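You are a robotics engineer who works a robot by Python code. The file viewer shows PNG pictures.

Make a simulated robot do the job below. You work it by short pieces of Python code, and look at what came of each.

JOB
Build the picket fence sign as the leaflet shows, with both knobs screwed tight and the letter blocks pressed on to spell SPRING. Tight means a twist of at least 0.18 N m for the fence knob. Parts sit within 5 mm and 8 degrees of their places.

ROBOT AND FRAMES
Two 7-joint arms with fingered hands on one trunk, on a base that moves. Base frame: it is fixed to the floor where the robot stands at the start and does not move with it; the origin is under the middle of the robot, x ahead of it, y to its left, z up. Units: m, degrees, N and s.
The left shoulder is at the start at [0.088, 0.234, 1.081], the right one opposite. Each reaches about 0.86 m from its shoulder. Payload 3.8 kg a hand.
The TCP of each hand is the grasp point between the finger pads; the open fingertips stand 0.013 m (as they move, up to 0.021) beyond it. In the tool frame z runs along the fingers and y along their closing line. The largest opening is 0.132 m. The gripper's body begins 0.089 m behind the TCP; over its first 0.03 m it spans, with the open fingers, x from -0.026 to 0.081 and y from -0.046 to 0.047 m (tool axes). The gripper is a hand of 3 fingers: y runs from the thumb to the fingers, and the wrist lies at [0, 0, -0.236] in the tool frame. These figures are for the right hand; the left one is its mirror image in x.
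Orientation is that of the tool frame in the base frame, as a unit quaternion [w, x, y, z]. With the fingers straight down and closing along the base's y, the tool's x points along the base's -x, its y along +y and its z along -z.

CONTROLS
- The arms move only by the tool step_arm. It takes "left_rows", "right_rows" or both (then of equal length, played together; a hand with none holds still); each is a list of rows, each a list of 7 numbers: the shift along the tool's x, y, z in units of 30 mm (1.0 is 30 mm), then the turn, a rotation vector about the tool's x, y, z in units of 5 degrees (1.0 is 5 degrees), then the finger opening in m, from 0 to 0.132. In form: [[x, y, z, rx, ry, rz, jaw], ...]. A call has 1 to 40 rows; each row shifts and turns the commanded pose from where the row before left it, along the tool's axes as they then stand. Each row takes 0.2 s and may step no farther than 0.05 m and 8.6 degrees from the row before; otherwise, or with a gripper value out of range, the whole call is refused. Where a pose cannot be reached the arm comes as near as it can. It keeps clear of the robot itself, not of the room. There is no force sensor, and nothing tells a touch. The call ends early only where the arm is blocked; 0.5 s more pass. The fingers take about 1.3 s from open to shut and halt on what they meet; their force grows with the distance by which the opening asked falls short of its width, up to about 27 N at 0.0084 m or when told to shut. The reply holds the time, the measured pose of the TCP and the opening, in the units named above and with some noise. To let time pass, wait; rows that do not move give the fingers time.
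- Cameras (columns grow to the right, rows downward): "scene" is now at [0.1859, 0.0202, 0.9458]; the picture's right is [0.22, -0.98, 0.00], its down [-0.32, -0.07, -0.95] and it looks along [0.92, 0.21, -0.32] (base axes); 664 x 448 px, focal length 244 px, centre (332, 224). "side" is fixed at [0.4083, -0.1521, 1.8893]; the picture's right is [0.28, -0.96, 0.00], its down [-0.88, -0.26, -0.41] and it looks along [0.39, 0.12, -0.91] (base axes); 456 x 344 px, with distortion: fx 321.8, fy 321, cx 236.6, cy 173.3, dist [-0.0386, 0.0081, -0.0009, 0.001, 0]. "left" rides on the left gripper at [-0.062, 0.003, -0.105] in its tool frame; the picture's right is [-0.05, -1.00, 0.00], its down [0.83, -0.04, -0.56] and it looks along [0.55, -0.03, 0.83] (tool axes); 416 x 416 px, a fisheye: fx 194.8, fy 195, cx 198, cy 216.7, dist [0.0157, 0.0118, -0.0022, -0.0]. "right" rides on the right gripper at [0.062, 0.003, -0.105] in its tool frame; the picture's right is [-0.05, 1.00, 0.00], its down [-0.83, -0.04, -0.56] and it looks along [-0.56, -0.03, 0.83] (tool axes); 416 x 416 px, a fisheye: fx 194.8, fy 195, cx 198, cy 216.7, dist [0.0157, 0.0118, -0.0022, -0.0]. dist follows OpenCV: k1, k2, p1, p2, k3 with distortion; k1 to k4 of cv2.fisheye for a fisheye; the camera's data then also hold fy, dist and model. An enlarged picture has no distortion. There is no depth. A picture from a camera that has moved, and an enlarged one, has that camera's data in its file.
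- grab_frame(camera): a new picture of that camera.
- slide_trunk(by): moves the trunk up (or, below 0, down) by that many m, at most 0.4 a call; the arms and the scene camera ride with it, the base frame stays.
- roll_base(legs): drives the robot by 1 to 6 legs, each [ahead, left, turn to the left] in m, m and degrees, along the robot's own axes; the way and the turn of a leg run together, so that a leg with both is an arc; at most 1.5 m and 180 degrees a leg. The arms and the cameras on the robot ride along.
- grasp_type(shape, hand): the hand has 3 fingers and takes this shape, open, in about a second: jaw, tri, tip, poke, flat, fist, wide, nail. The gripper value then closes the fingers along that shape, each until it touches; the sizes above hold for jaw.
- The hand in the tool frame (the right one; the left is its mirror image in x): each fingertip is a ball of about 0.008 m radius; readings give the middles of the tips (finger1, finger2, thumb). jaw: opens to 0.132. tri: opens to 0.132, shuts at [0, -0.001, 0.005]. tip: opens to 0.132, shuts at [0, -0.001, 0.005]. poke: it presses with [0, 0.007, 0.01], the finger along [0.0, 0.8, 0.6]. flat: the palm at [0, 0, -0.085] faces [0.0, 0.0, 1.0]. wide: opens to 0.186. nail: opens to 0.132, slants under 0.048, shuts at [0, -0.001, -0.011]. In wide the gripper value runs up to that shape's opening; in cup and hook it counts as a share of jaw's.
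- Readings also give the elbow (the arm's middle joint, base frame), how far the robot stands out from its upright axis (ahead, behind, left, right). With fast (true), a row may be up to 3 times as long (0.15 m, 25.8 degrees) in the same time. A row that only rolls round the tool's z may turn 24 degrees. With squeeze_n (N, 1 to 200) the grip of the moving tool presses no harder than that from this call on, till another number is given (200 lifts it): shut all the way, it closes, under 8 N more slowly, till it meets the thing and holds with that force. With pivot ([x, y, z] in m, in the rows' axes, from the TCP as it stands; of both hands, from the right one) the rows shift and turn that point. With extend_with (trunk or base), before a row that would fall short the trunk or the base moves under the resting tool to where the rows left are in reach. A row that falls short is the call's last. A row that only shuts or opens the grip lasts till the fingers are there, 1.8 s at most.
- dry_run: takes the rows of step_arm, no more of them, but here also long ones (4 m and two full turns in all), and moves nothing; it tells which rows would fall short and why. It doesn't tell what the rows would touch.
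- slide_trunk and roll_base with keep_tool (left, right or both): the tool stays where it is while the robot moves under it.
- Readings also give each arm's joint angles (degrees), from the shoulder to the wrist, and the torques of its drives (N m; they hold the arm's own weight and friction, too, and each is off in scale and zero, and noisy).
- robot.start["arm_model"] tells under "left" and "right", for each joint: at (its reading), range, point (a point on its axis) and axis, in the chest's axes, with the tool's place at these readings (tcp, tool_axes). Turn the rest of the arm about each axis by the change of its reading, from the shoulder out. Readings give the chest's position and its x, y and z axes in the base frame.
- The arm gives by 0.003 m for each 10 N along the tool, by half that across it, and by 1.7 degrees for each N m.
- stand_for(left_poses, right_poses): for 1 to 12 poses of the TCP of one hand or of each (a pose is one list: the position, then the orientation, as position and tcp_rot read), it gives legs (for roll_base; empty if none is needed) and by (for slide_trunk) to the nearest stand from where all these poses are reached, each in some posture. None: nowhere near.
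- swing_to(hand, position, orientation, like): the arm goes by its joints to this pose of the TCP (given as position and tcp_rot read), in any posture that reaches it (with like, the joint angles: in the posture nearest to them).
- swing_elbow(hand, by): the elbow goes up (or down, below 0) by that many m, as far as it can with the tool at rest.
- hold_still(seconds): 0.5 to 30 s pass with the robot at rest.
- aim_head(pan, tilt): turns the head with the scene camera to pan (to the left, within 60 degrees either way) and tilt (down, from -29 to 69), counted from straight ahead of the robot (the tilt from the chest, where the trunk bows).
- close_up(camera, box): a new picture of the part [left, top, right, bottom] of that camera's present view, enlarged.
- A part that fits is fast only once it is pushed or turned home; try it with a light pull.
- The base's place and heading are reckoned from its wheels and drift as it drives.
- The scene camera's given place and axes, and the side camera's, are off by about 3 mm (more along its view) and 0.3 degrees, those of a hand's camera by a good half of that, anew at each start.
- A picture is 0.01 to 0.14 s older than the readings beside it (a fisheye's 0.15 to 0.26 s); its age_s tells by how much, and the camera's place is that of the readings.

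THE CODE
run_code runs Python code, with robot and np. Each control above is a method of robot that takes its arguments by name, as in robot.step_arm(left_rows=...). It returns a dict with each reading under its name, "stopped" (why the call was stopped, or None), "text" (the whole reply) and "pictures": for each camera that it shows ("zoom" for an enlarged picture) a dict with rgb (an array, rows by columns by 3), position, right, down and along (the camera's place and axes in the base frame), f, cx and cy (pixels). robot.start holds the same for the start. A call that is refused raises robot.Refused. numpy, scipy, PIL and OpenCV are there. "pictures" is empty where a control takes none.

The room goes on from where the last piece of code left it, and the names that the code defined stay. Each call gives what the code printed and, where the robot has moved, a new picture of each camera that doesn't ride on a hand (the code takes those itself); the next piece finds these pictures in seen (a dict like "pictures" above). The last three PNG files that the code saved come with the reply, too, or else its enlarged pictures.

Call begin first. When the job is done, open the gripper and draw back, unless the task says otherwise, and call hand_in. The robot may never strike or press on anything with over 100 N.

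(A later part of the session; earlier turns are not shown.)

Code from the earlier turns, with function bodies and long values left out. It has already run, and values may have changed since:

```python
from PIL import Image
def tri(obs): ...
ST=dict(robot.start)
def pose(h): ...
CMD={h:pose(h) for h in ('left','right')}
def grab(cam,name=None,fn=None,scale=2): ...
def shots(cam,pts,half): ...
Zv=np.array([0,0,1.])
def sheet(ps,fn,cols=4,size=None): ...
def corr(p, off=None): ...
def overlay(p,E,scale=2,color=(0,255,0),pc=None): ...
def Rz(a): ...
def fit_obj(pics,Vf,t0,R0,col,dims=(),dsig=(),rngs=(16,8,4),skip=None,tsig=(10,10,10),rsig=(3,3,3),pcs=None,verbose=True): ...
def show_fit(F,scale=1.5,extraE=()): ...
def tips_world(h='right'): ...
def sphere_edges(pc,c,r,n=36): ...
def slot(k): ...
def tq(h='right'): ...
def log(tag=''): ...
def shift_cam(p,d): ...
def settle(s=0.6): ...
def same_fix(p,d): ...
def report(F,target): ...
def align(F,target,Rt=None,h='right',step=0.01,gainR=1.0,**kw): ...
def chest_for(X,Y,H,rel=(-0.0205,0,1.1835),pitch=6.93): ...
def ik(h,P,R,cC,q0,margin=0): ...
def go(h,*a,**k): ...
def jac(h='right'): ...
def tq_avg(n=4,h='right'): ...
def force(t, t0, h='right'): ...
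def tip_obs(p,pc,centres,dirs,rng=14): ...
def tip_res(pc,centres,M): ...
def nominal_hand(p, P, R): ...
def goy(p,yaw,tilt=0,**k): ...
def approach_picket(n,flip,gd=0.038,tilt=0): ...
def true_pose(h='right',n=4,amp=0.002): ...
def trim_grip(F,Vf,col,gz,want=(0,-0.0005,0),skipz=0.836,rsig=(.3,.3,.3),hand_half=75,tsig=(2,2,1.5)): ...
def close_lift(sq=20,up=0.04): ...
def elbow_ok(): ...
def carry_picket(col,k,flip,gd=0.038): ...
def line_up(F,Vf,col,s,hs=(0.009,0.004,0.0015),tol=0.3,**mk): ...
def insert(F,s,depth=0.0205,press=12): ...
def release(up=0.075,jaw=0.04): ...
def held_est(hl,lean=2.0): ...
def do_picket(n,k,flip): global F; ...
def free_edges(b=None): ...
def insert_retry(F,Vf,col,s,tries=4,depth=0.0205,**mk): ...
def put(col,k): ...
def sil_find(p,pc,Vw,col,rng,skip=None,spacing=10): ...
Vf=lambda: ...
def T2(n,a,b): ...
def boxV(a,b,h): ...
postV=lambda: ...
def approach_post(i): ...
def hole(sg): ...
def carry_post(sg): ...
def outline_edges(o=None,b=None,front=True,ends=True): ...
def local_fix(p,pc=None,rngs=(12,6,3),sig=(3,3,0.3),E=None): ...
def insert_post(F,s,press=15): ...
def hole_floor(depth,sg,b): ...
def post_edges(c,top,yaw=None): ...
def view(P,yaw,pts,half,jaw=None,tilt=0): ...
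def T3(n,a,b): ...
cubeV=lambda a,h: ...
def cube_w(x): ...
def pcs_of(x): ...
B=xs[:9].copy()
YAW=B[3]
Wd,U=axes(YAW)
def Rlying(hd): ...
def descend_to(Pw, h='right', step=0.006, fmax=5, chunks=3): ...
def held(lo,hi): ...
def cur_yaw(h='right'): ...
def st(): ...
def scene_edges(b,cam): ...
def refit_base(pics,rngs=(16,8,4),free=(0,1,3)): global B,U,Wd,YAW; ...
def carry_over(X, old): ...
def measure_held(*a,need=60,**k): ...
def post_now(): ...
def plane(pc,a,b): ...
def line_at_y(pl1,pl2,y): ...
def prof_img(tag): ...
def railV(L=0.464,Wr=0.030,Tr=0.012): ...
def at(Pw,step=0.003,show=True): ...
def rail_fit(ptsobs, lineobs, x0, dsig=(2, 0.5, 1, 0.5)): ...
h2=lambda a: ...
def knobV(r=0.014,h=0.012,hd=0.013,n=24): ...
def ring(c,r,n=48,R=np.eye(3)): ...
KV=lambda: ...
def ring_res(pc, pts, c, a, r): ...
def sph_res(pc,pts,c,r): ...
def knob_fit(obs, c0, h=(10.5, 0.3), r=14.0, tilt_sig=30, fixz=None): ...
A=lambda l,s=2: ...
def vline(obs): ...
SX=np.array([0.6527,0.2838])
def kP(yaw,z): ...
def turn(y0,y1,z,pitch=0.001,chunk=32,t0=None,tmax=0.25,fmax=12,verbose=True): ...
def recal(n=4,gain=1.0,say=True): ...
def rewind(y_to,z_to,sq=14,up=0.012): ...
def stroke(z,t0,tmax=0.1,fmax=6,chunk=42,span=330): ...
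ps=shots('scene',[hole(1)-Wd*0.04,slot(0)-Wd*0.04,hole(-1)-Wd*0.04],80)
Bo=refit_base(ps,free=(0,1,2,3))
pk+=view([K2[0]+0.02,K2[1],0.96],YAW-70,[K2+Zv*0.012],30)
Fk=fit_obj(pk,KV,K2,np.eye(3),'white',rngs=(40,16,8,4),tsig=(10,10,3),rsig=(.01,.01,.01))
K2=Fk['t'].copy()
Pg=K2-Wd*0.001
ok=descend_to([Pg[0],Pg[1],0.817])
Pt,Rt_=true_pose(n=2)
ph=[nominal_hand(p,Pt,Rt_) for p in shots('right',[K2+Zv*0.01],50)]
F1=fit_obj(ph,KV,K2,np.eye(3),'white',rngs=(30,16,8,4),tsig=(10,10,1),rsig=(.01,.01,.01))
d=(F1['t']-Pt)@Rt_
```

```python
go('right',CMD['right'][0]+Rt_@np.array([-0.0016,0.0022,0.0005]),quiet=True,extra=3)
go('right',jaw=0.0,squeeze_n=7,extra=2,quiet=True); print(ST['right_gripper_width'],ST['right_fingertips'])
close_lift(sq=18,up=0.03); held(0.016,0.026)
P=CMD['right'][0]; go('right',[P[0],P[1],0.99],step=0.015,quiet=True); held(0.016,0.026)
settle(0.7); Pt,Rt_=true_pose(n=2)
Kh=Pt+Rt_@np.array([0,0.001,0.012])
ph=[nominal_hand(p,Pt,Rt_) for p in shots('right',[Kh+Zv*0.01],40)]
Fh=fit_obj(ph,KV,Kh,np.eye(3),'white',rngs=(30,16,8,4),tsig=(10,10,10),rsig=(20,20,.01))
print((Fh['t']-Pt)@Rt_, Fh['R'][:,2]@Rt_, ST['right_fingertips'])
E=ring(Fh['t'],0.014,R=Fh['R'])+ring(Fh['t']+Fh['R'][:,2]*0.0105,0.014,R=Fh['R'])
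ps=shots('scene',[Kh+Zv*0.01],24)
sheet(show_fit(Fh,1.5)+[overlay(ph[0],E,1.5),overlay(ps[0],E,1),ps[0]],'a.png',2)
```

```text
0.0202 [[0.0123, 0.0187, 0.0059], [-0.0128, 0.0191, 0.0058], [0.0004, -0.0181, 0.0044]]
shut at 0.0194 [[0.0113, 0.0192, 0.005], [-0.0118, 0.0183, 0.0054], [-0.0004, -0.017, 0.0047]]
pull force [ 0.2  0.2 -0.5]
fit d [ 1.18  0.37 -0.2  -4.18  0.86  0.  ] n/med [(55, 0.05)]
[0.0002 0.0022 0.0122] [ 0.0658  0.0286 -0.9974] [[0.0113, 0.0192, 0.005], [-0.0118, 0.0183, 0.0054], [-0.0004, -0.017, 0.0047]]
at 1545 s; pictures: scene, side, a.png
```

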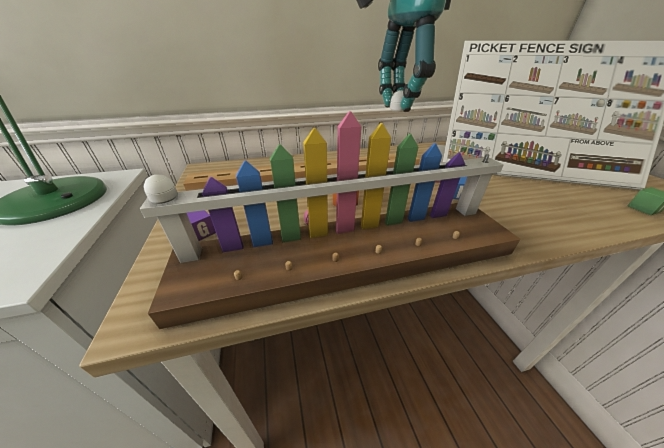

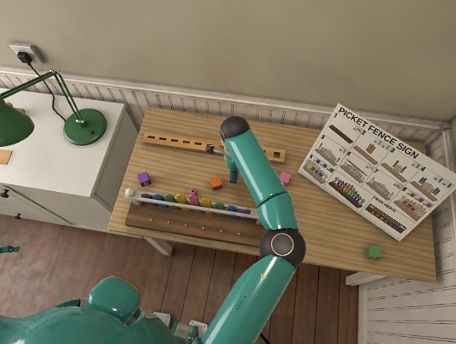

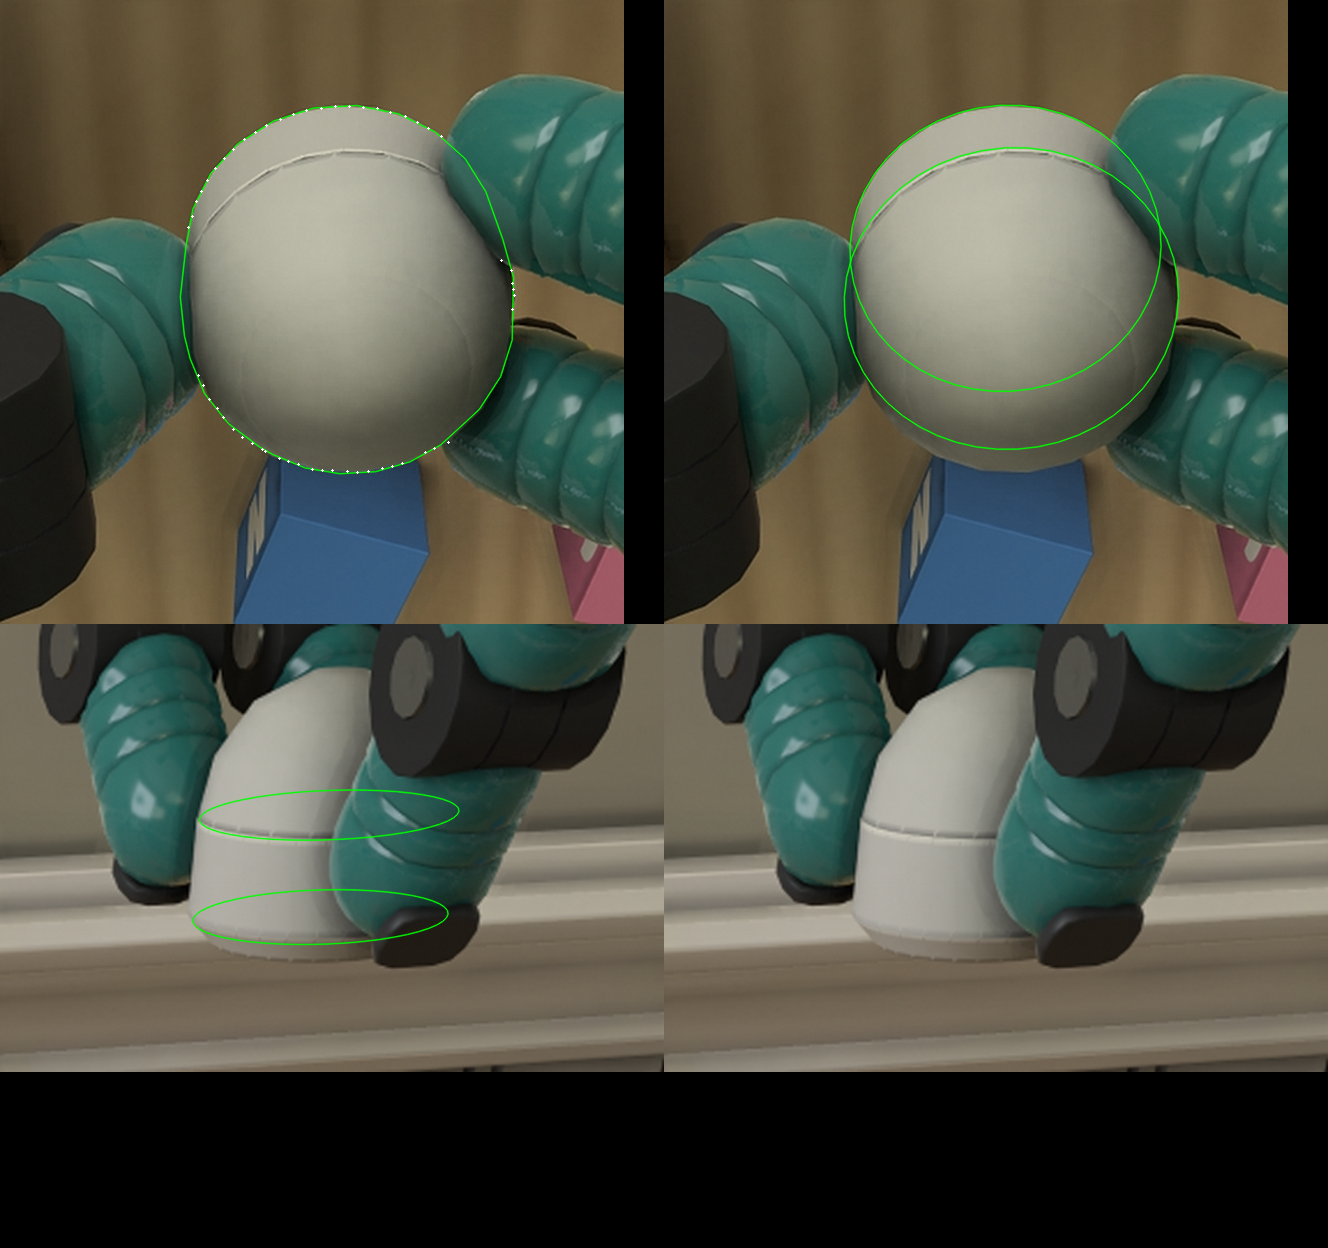

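```python
SR=hole(-1)+Zv*0.096
go('right',[SR[0]+0.04,SR[1],1.0],step=0.015,quiet=True); held(0.016,0.026)
go('right',[SR[0],SR[1],0.985],step=0.012,quiet=True); held(0.016,0.026); recal(4); print(st())
pv=[]
for dy in (-90,0,90,170):
    pv+=view([SR[0],SR[1],0.985],YAW+dy,[SR],24); held(0.016,0.026); print(st())
sheet(pv,'a.png',2)
```

```text
recal mm [-0.9  0.   0.3] deg [-0.24 -0.28  0.04]
[ 0.7105 -0.1373  0.9867] [88.5, 73.3, -78.9, 94.9, 98.8, -83.9, 37.4] elbow [0.4769, -0.3256, 1.2494]
None
[ 0.7113 -0.1372  0.9851] [91.0, 73.6, -82.6, 94.5, 100.4, -82.1, 126.6] elbow [0.4781, -0.3246, 1.2543]
None
[ 0.712  -0.1371  0.9841] [88.5, 73.3, -78.8, 94.4, 99.1, -83.8, 36.8] elbow [0.4802, -0.3243, 1.2482]
None
[ 0.7117 -0.136   0.9826] [86.0, 72.8, -75.6, 94.3, 97.9, -85.0, -52.8] elbow [0.479, -0.3256, 1.2428]
None
[ 0.7112 -0.1364  0.9837] [83.7, 72.3, -71.8, 94.3, 96.4, -87.2, -132.4] elbow [0.4805, -0.3268, 1.2339]
None
at 1570 s; pictures: scene, side, a.png
```

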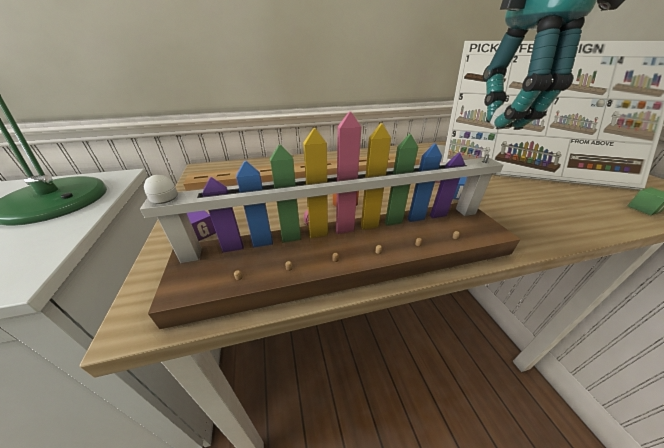

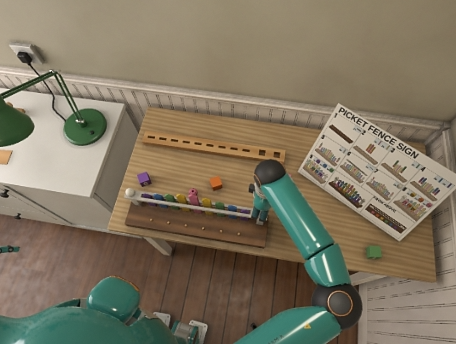

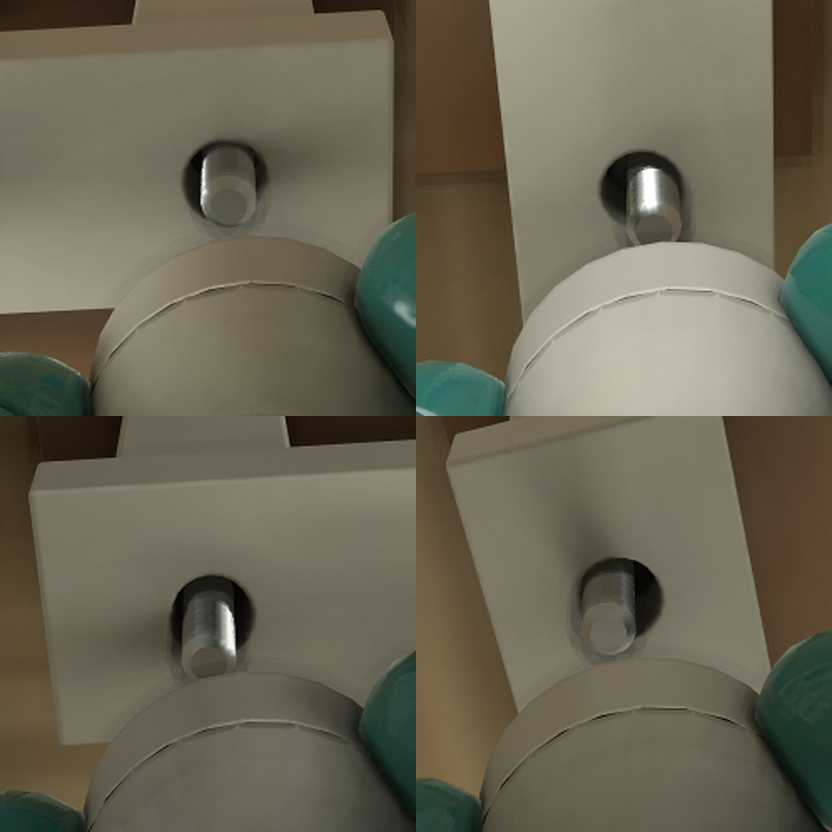

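```python
X,e=tri([(corr(pv[0]),228,206),(corr(pv[1]),238,226),(corr(pv[2]),208,246),(corr(pv[3]),192,219)]); print(X,e)
Xh,e=tri([(corr(pv[0]),224,183),(corr(pv[1]),226,191),(corr(pv[2]),213,200),(corr(pv[3]),206,183)]); print(Xh,e)
SX=X[:2].copy(); KO=np.array([0.0005,0.002,0]); Y0=YAW+198
goy(kP(Y0,0.965),Y0,step=0.008); recal(4,0.7); print(st()); held(0.016,0.026)
goy(kP(Y0,0.951),Y0,step=0.005,extra=3)
t0=tq_avg(5); z=0.951
for i in range(16):
    z-=0.001
    goy(kP(Y0,z),Y0,extra=2); f=force(tq_avg(2),t0); e=pose('right')[0]-CMD['right'][0]; print(round(z,4),(e*1000).round(1),f)
    if f[2]<-3.0 or abs(f[:2]).max()>3: break
ps=shots('scene',[np.r_[SX,0.935]],30); ph=shots('right',[np.r_[SX,0.935]],60)
sheet(ps+ph,'a.png',2)
```

```text
[ 0.7126 -0.1376  0.9303] [0.0003, 0.0005, 0.0005, 0.0003]
[ 0.7112 -0.1374  0.9199] [0.0004, 0.0004, 0.0003, 0.0003]
recal mm [ 0.3 -0.4 -0.7] deg [0.08 0.08 0.09]
[ 0.7141 -0.137   0.9641] [81.9, 71.3, -72.1, 93.7, 94.9, -85.5, -160.6] elbow [0.4834, -0.3255, 1.2236]
None
0.95 [-0.2  0.4 -0.7] [ 0.  -0.1  0.2]
0.949 [ 0.7  0.6 -0.6] [-0.   0.1  0. ]
0.948 [-0.6 -0.1 -0.5] [ 0.  -0.  -0.3]
0.947 [ 0.6 -1.   0. ] [0.  0.  0.3]
0.946 [-0.1  0.7  0.3] [-0.   0.1  0.2]
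0.945 [-1.1 -0.6  1.2] [-0.1 -0.2  0.1]
0.944 [-0.   0.8  0.1] [0.2 0.3 0.1]
0.943 [0.2 0.5 0.5] [-0.   0.   0.4]
0.942 [-0.1  1.   0.5] [ 0.  -0.1 -0.2]
0.941 [0.6 0.9 1.2] [ 0.2  0.  -0.3]
0.94 [-1.1 -0.3 -0.9] [ 0.1  0.1 -0.6]
0.939 [-0.9  1.2  1.1] [-0.   0.1  0.7]
0.938 [1.1 0.1 1.4] [0.7 0.3 0.6]
0.937 [0.5 1.  1.2] [0.6 0.1 0.9]
0.936 [-0.4  1.   0.4] [ 0.7  0.5 -1. ]
0.935 [-0.6  1.1  1.1] [ 0.5  0.4 -2.1]
at 1599 s; pictures: scene, side, a.png
```

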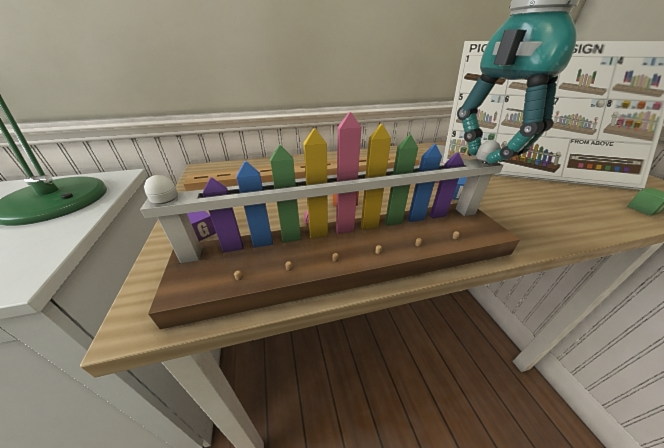

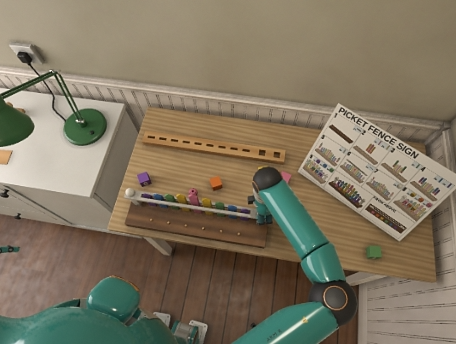

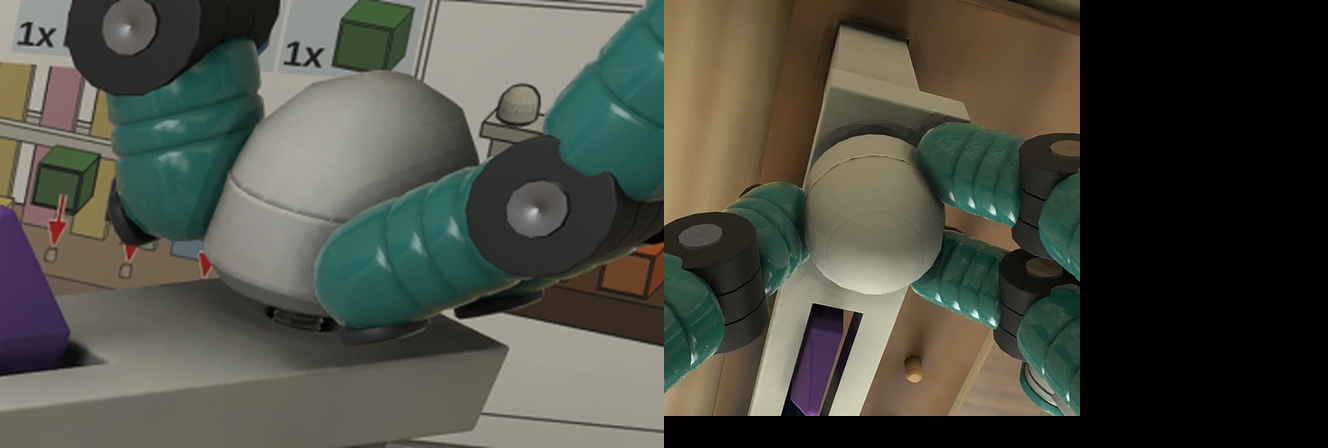

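```python
Pt,Rt_=CMD['right'][0]+Zv*0.001,CMD['right'][1]
Kh=Pt+Rt_@np.array([0,0.001,0.012])
ph=[nominal_hand(p,Pt,Rt_) for p in shots('right',[Kh+Zv*0.01],40)]
Fh=fit_obj(ph,KV,Kh,np.eye(3),'white',rngs=(12,8,4),tsig=(10,10,10),rsig=(20,20,.01))
print((Fh['t']-Pt)@Rt_, Fh['R'][:,2]@Rt_, ST['right_fingertips'])
K_=np.r_[SX,0.9255]
E=ring(K_,0.014)+ring(K_+Zv*0.0105,0.014)+ring(Xh,0.0045)
ps=shots('scene',[np.r_[SX,0.93]],22)
sheet([Image.fromarray(ph[0]['rgb']).resize((624,624),Image.LANCZOS),overlay(ph[0],E,1.5),overlay(ps[0],E,1),ps[0]],'a.png',2)
```

```text
fit d [  0.92  -6.14   5.47 -13.14   0.9    0.  ] n/med [(14, 0.07)]
[0.0059 0.0028 0.0065] [-0.1982 -0.1125 -0.9737] [[0.0117, 0.0183, 0.0055], [-0.0125, 0.0168, 0.0042], [-0.0008, -0.0174, 0.0033]]
at 1599 s; pictures: a.png
```

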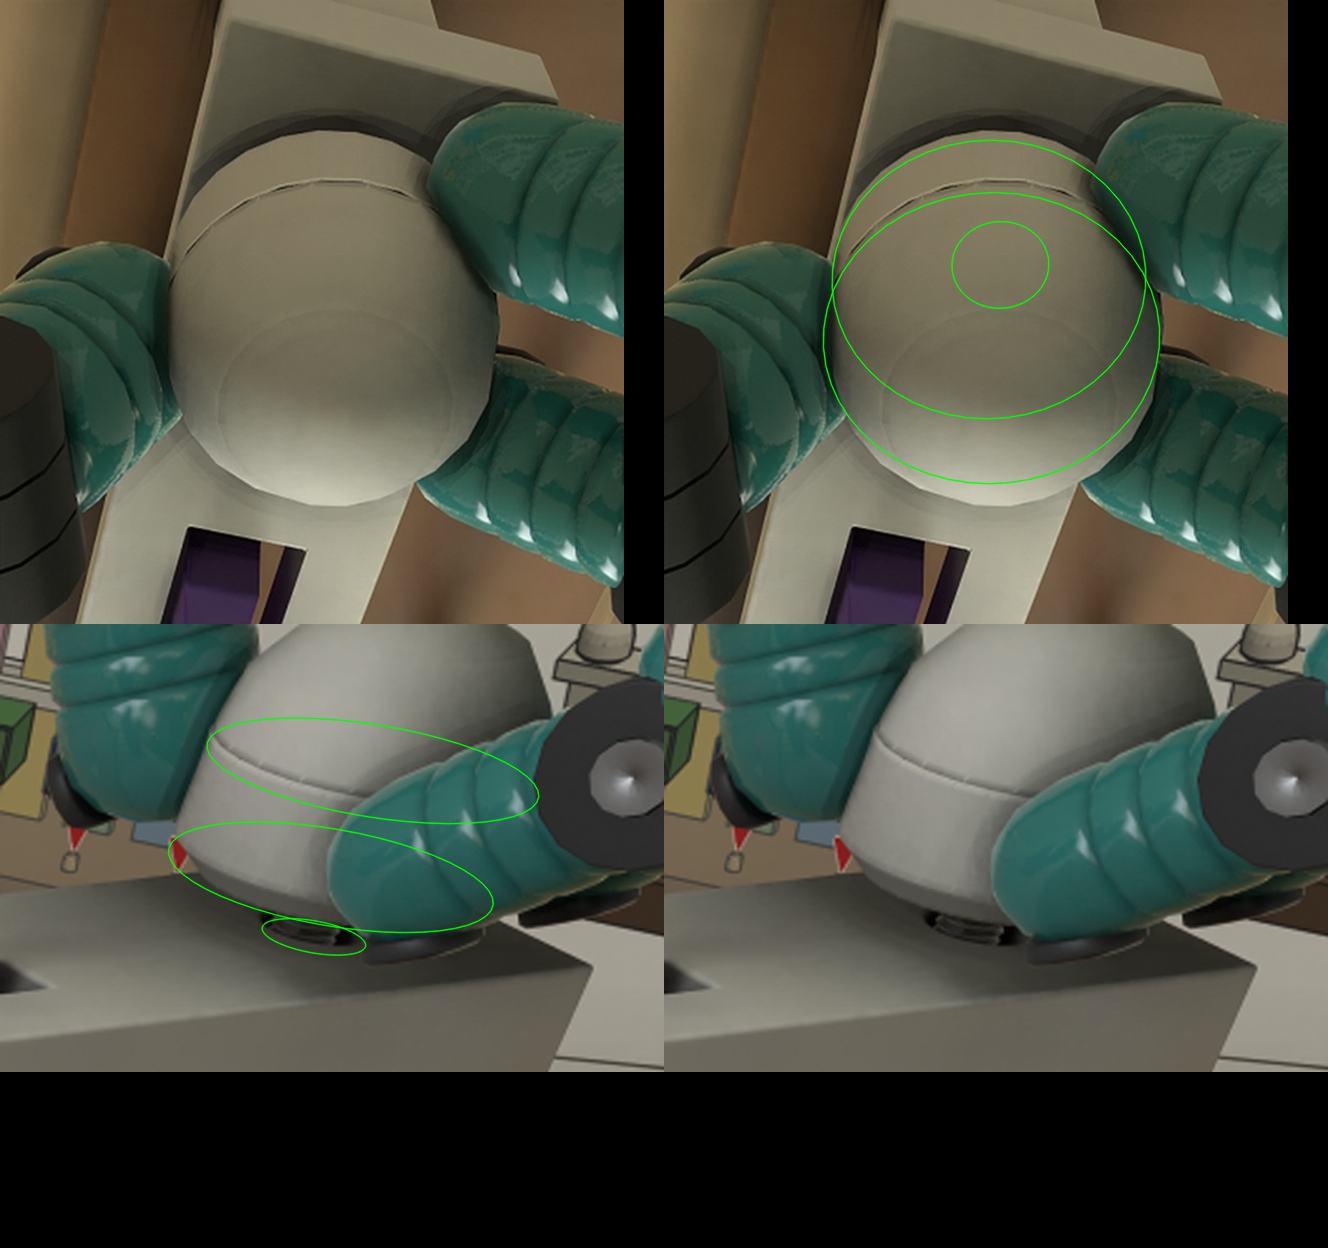

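```python
KO=np.array([0.0005,0.0012,0])
yk=stroke(0.9348,t0,tmax=0.12,fmax=6,chunk=33,span=328); print(st())
ps=shots('scene',[np.r_[SX,0.93]],22)
z=0.9348; pa=shots('scene',[np.r_[SX,0.91]],40)
goy(kP(yk,0.9385),yk,step=0.001,extra=3); settle(0.5); print(force(tq_avg(3),t0)); pb=shots('scene',[np.r_[SX,0.91]],40)
goy(kP(yk,0.935),yk,step=0.001,extra=3); print(force(tq_avg(3),t0))
sheet(ps+pa+pb,'a.png',2)
```

```text
[(165, [0.2, 0.4, -2.8], 0.01), (132, [-0.5, 0.2, -3.5], 0.03), (100, [-0.3, 0.5, -2.9], 0.01), (67, [-0.1, 0.2, -3.0], -0.03), (34, [-0.5, -0.4, -2.3], -0.07), (1, [0.0, 0.2, -2.3], 0.01), (-32, [-0.2, 0.6, -3.0], -0.05), (-64, [0.1, 0.7, -3.0], 0.01), (-97, [0.6, 1.0, -0.5], -0.05), (-130, [1.2, 0.4, -3.2], -0.01)]
[ 0.7136 -0.1369  0.9366] [83.8, 71.0, -80.1, 93.7, 95.6, -78.9, 167.5] elbow [0.4855, -0.3244, 1.2263]
None
[ 0.9 -0.   0.2]
[ 1.1  1.4 -1.6]
at 1624 s; pictures: scene, side, a.png
```

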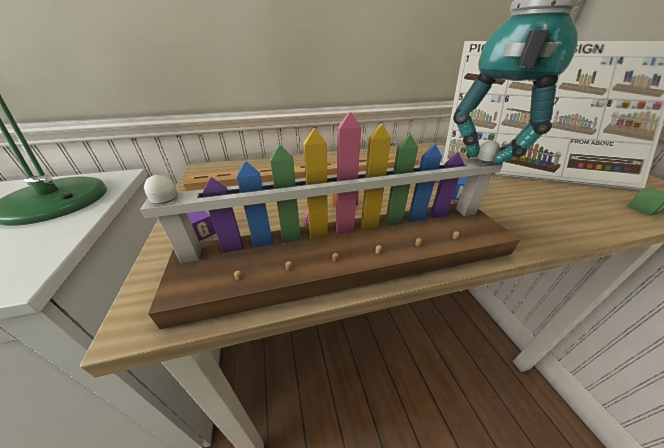

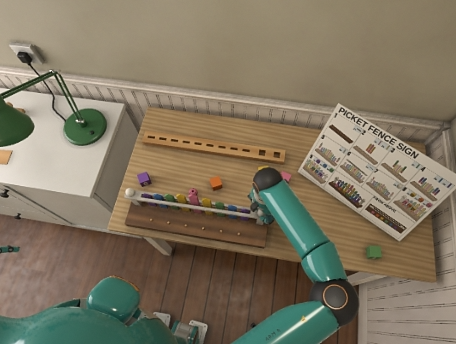

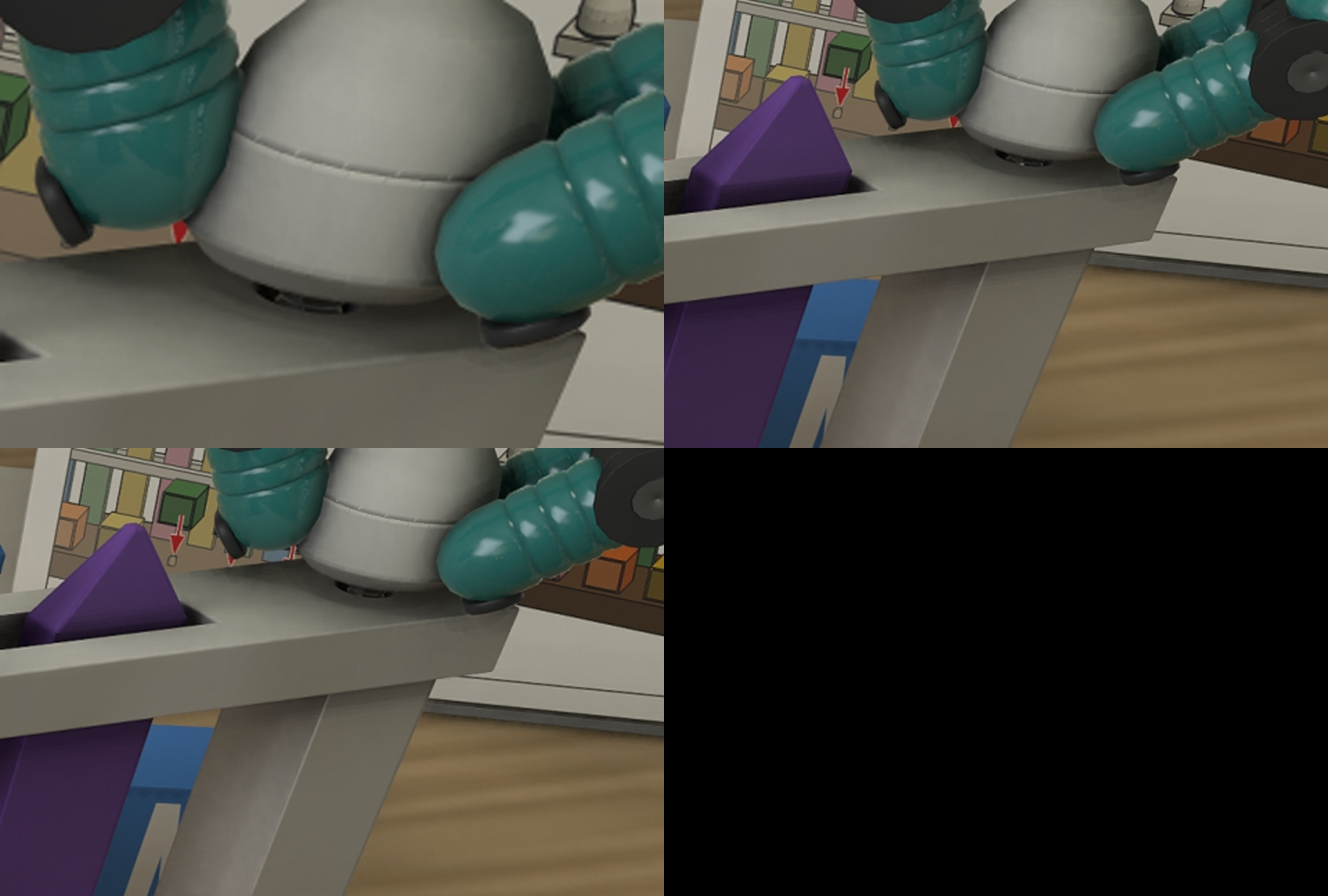

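```python
KO=np.zeros(3); PK=[]
for s_ in range(5):
    zc=max(0.9375-0.0009*s_,0.9355)
    t0,pic=rewind(Y0,zc); PK+=pic
    yk=stroke(zc-0.0004,t0,tmax=0.1,fmax=6,chunk=42,span=328)
    if yk>Y0-327: break
PK+=shots('scene',[np.r_[SX,0.93]],36)
sheet(PK,'a.png',3); print(st())
```

```text
recal mm [ 0.3 -0.2 -0.4] deg [ 0.    0.   -0.06]
regrip w 0.0187 [[0.0117, 0.0173, 0.0064], [-0.0122, 0.0173, 0.0052], [-0.0007, -0.0188, 0.0043]] F [0.1 0.4 0.6] z 0.9353
[(157, [0.1, 0.1, 0.0], -0.02), (116, [0.3, 0.1, 1.6], -0.02), (75, [-0.1, 0.4, -0.4], -0.04), (34, [0.2, 0.4, -0.0], 0.0), (-7, [0.3, -0.1, 1.3], -0.03), (-48, [0.2, 0.3, -0.5], -0.04), (-89, [0.4, -1.5, 0.2], -0.02), (-130, [0.0, 0.1, -0.1], -0.07)]
recal mm [ 0.9 -0.1 -0.1] deg [ 0.28 -0.29  0.32]
regrip w 0.0183 [[0.0122, 0.0177, 0.0046], [-0.0119, 0.0184, 0.005], [-0.0001, -0.0167, 0.0041]] F [0.  0.2 1. ] z 0.9371
[(157, [-0.5, 0.4, -0.8], 0.01), (116, [-0.3, 0.2, -0.3], -0.02), (75, [-0.1, 0.6, 0.5], 0.01), (34, [0.4, 0.5, 1.4], 0.03), (-7, [0.6, 0.0, -0.2], -0.01), (-48, [0.4, -0.1, -0.0], -0.02), (-89, [0.0, -0.1, 0.0], -0.01), (-130, [0.2, -0.2, 0.6], 0.03)]
recal mm [-0.5  0.   1.1] deg [-0.23 -0.1   0.38]
regrip w 0.019 [[0.0116, 0.0172, 0.0048], [-0.0117, 0.016, 0.0047], [0.0002, -0.0195, 0.004]] F [-0.1  0.   0.1] z 0.935
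[(157, [-0.2, 0.4, -0.6], 0.01), (116, [0.4, 0.6, -1.6], 0.01), (75, [0.5, 0.5, -3.0], 0.01), (34, [0.3, 0.1, -2.2], 0.03), (-7, [0.4, 0.1, -0.8], -0.04), (-48, [0.2, -0.1, -2.3], -0.02), (-89, [0.1, 0.0, -0.3], -0.04), (-130, [-0.1, 0.3, -0.5], -0.01)]
recal mm [ 0.9  0.3 -2. ] deg [ 0.07 -0.07  0.38]
regrip w 0.0193 [[0.012, 0.0181, 0.0046], [-0.0124, 0.0181, 0.0052], [0.0002, -0.0184, 0.0043]] F [-0.  -0.4  0.9] z 0.9353
halt
[(157, [-0.7, 1.1, -2.6], 0.02), (116, [-0.3, 2.8, -0.8], 0.05), (75, [-0.8, 4.6, 0.3], 0.15)]
[ 0.7129 -0.1389  0.9354] [78.0, 70.6, -71.7, 93.9, 92.6, -83.0, -38.2] elbow [0.4824, -0.3276, 1.2065]
None
at 1765 s; pictures: scene, side, a.png
```

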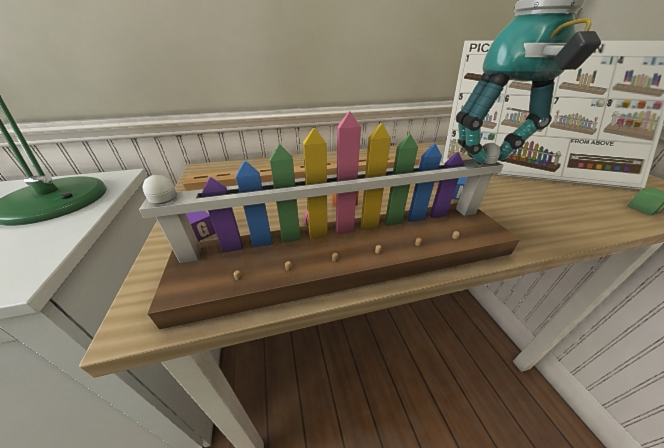

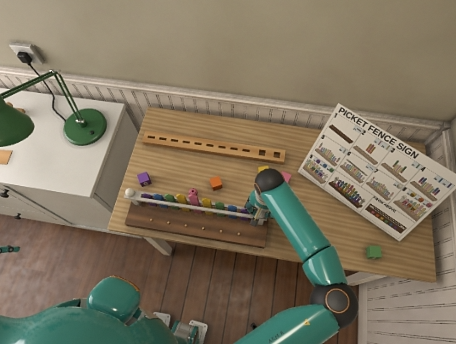

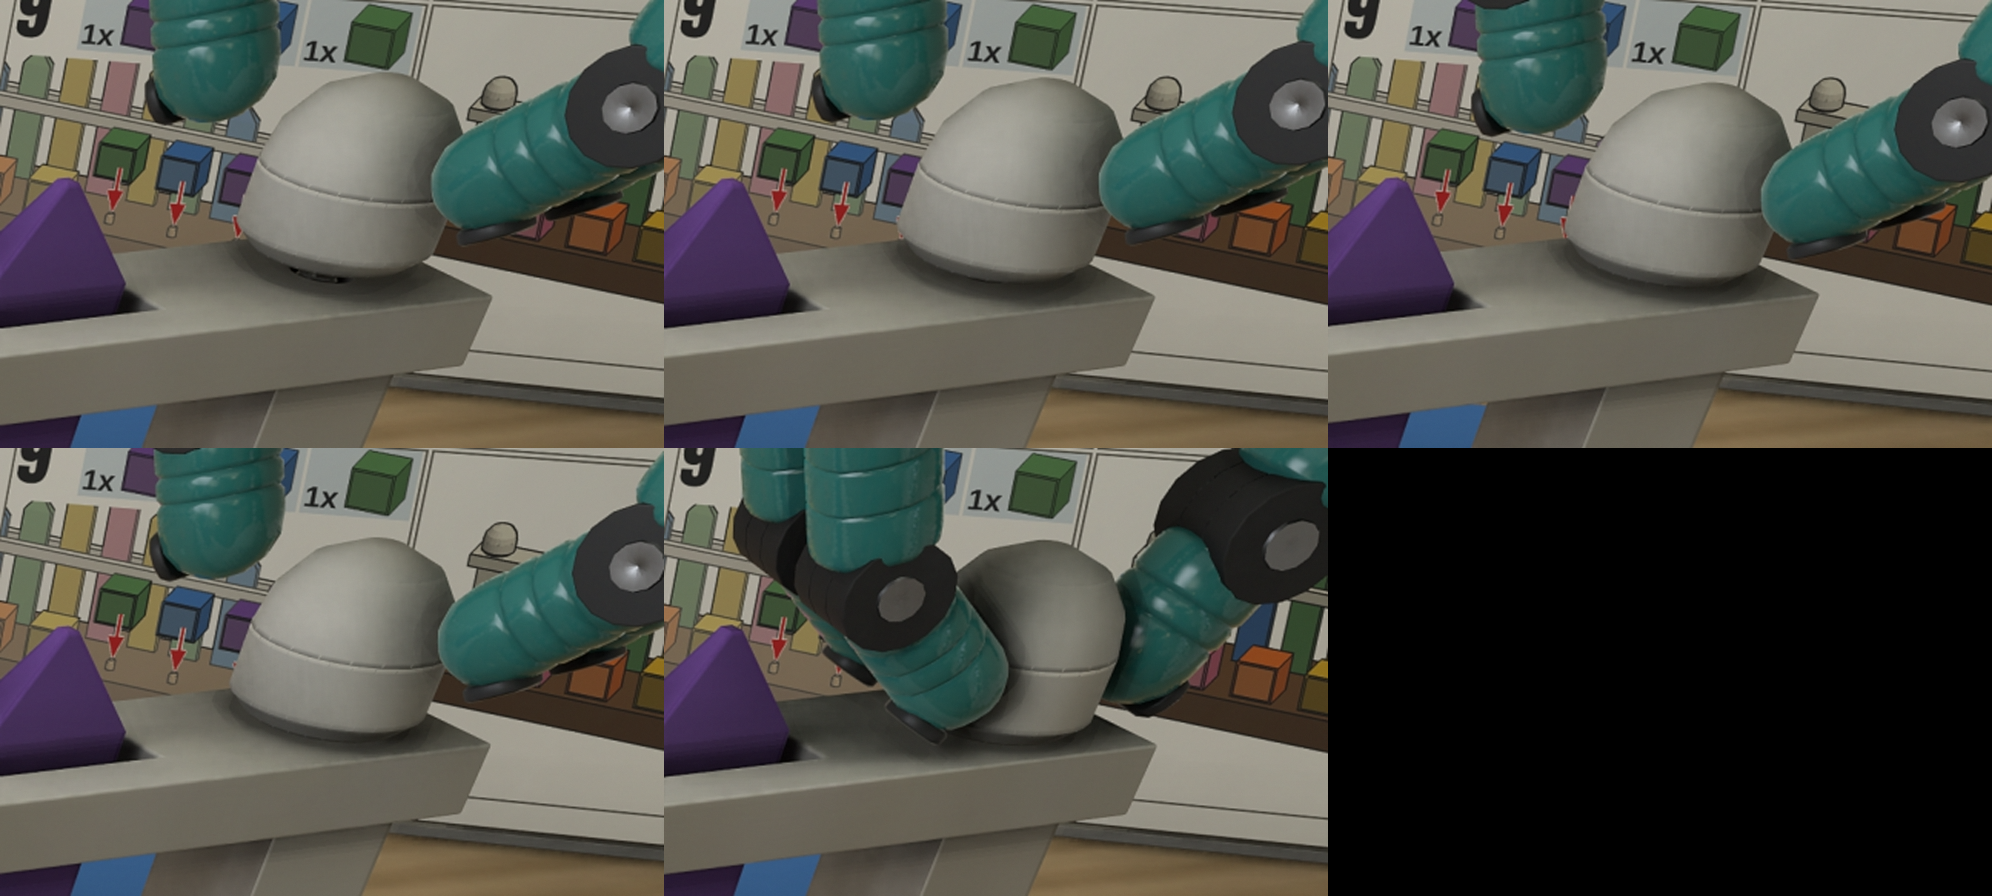

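```python
Yt=YAW+30
t0,pic=rewind(Yt,0.9357,sq=21)
t0[6]=tq_avg(8)[6]*0.5+t0[6]*0.5
y=Yt; SX0=SX.copy(); last=[]
for i in range(20):
    y-=4; goy(kP(y,0.9357),y,extra=2); t=tq_avg(4); f=force(t,t0); print(round(y-Yt),f,round(t[6]-t0[6],3),ST['right_gripper_width'])
    if np.hypot(*f[:2])>2: SX=SX-f[:2]/8000
    last.append(t[6]-t0[6])
    if np.mean(last[-2:])>0.285: break
print('held torque',tq_avg(8)[6]-t0[6], (SX-SX0)*1000)
ps=shots('scene',[np.r_[SX,0.93]],30); sheet(ps,'a.png',2)
```

```text
recal mm [ 0.2 -0.5  0.3] deg [0.12 0.04 0.48]
regrip w 0.0195 [[0.013, 0.0162, 0.0048], [-0.0121, 0.0167, 0.0052], [0.0004, -0.0175, 0.0041]] F [-0.  -0.   0.4] z 0.9356
-4 [ 0.  -0.3 -0.2] 0.073 0.0196
-8 [ 0.4 -0.5 -0.3] 0.136 0.0197
-12 [ 0.2 -0.2 -0.3] 0.171 0.0197
-16 [ 0.2 -0.2 -0.1] 0.161 0.0197
-20 [ 0.3 -0.7 -0.3] 0.163 0.0196
-24 [ 0.2 -0.5 -0.3] 0.191 0.0196
-28 [-0.  -0.4 -0.1] 0.186 0.0191
-32 [ 0.   0.2 -1.3] 0.243 0.0191
-36 [ 0.1 -2.6 -0.3] 0.271 0.0191
-40 [ 0.2 -0.6 -0.3] 0.253 0.0191
-44 [ 0.  -0.1 -0.3] 0.261 0.0196
-48 [ 0.3 -0.6  0.5] 0.291 0.0196
-52 [ 0.4 -0.5  0.4] 0.296 0.0196
held torque 0.30937499999999996 [-0.0125  0.325 ]
at 1807 s; pictures: scene, side, a.png
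```

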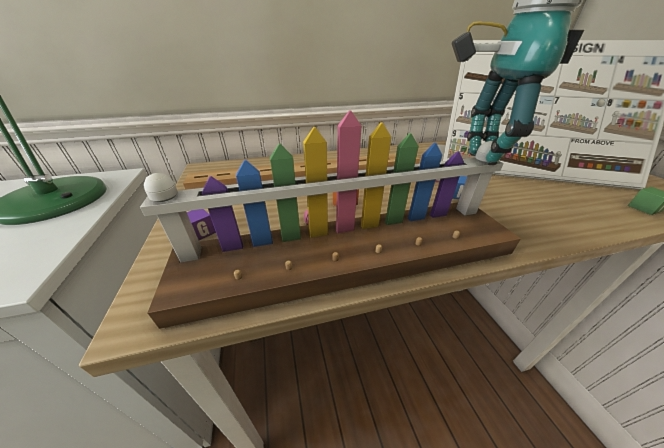

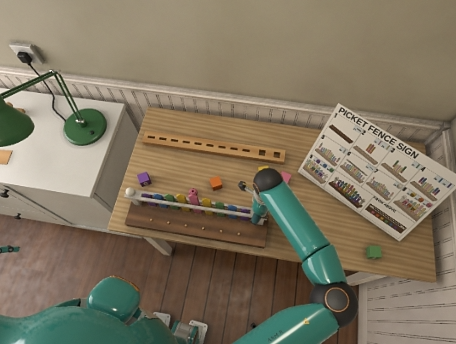

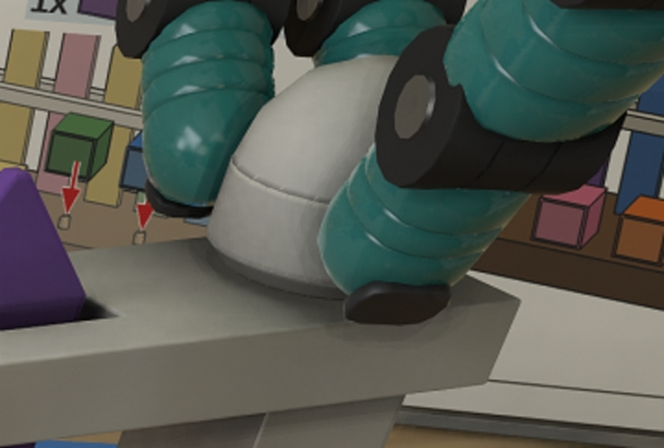

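```python
goy(kP(y+1.5,0.9357),y+1.5,extra=1)
go('right',jaw=0.036,extra=2,quiet=True); print(tq_avg(8)[6]-t0[6])
y=cur_yaw(); goy(kP(y,0.975),y,step=0.008); SXR=SX.copy()
goy([0.74,-0.14,1.03],YAW,jaw=0.10); recal(4)
goy([0.80,-0.10,0.99],YAW+90); settle(0.7); print(st())
pa=grab('right',fn='a.png',scale=2.5)
goy([0.83,-0.06,0.99],YAW); settle(0.7); print(st())
pb=grab('right',fn='b.png',scale=2.5)
goy([0.83,-0.06,0.99],YAW-100); settle(0.7); print(st())
pc_=grab('right',fn='c.png',scale=2.5)
```

```text
-0.019375000000000003
recal mm [-0.2  0.2  0. ] deg [ 0.1  -0.24  0.3 ]
[ 0.7994 -0.1001  0.9894] [87.1, 54.5, -69.2, 66.0, 92.0, -92.3, -62.9] elbow [0.537, -0.2467, 1.2133]
None
[ 0.8303 -0.0589  0.9907] [91.2, 44.2, -71.9, 51.6, 92.1, -92.1, 23.4] elbow [0.5573, -0.1875, 1.2149]
None
[ 0.8288 -0.0597  0.9912] [91.5, 44.6, -72.6, 52.0, 92.8, -91.6, 123.5] elbow [0.5572, -0.1893, 1.2172]
None
at 1828 s; pictures: scene, side, a.png, b.png, c.png
```

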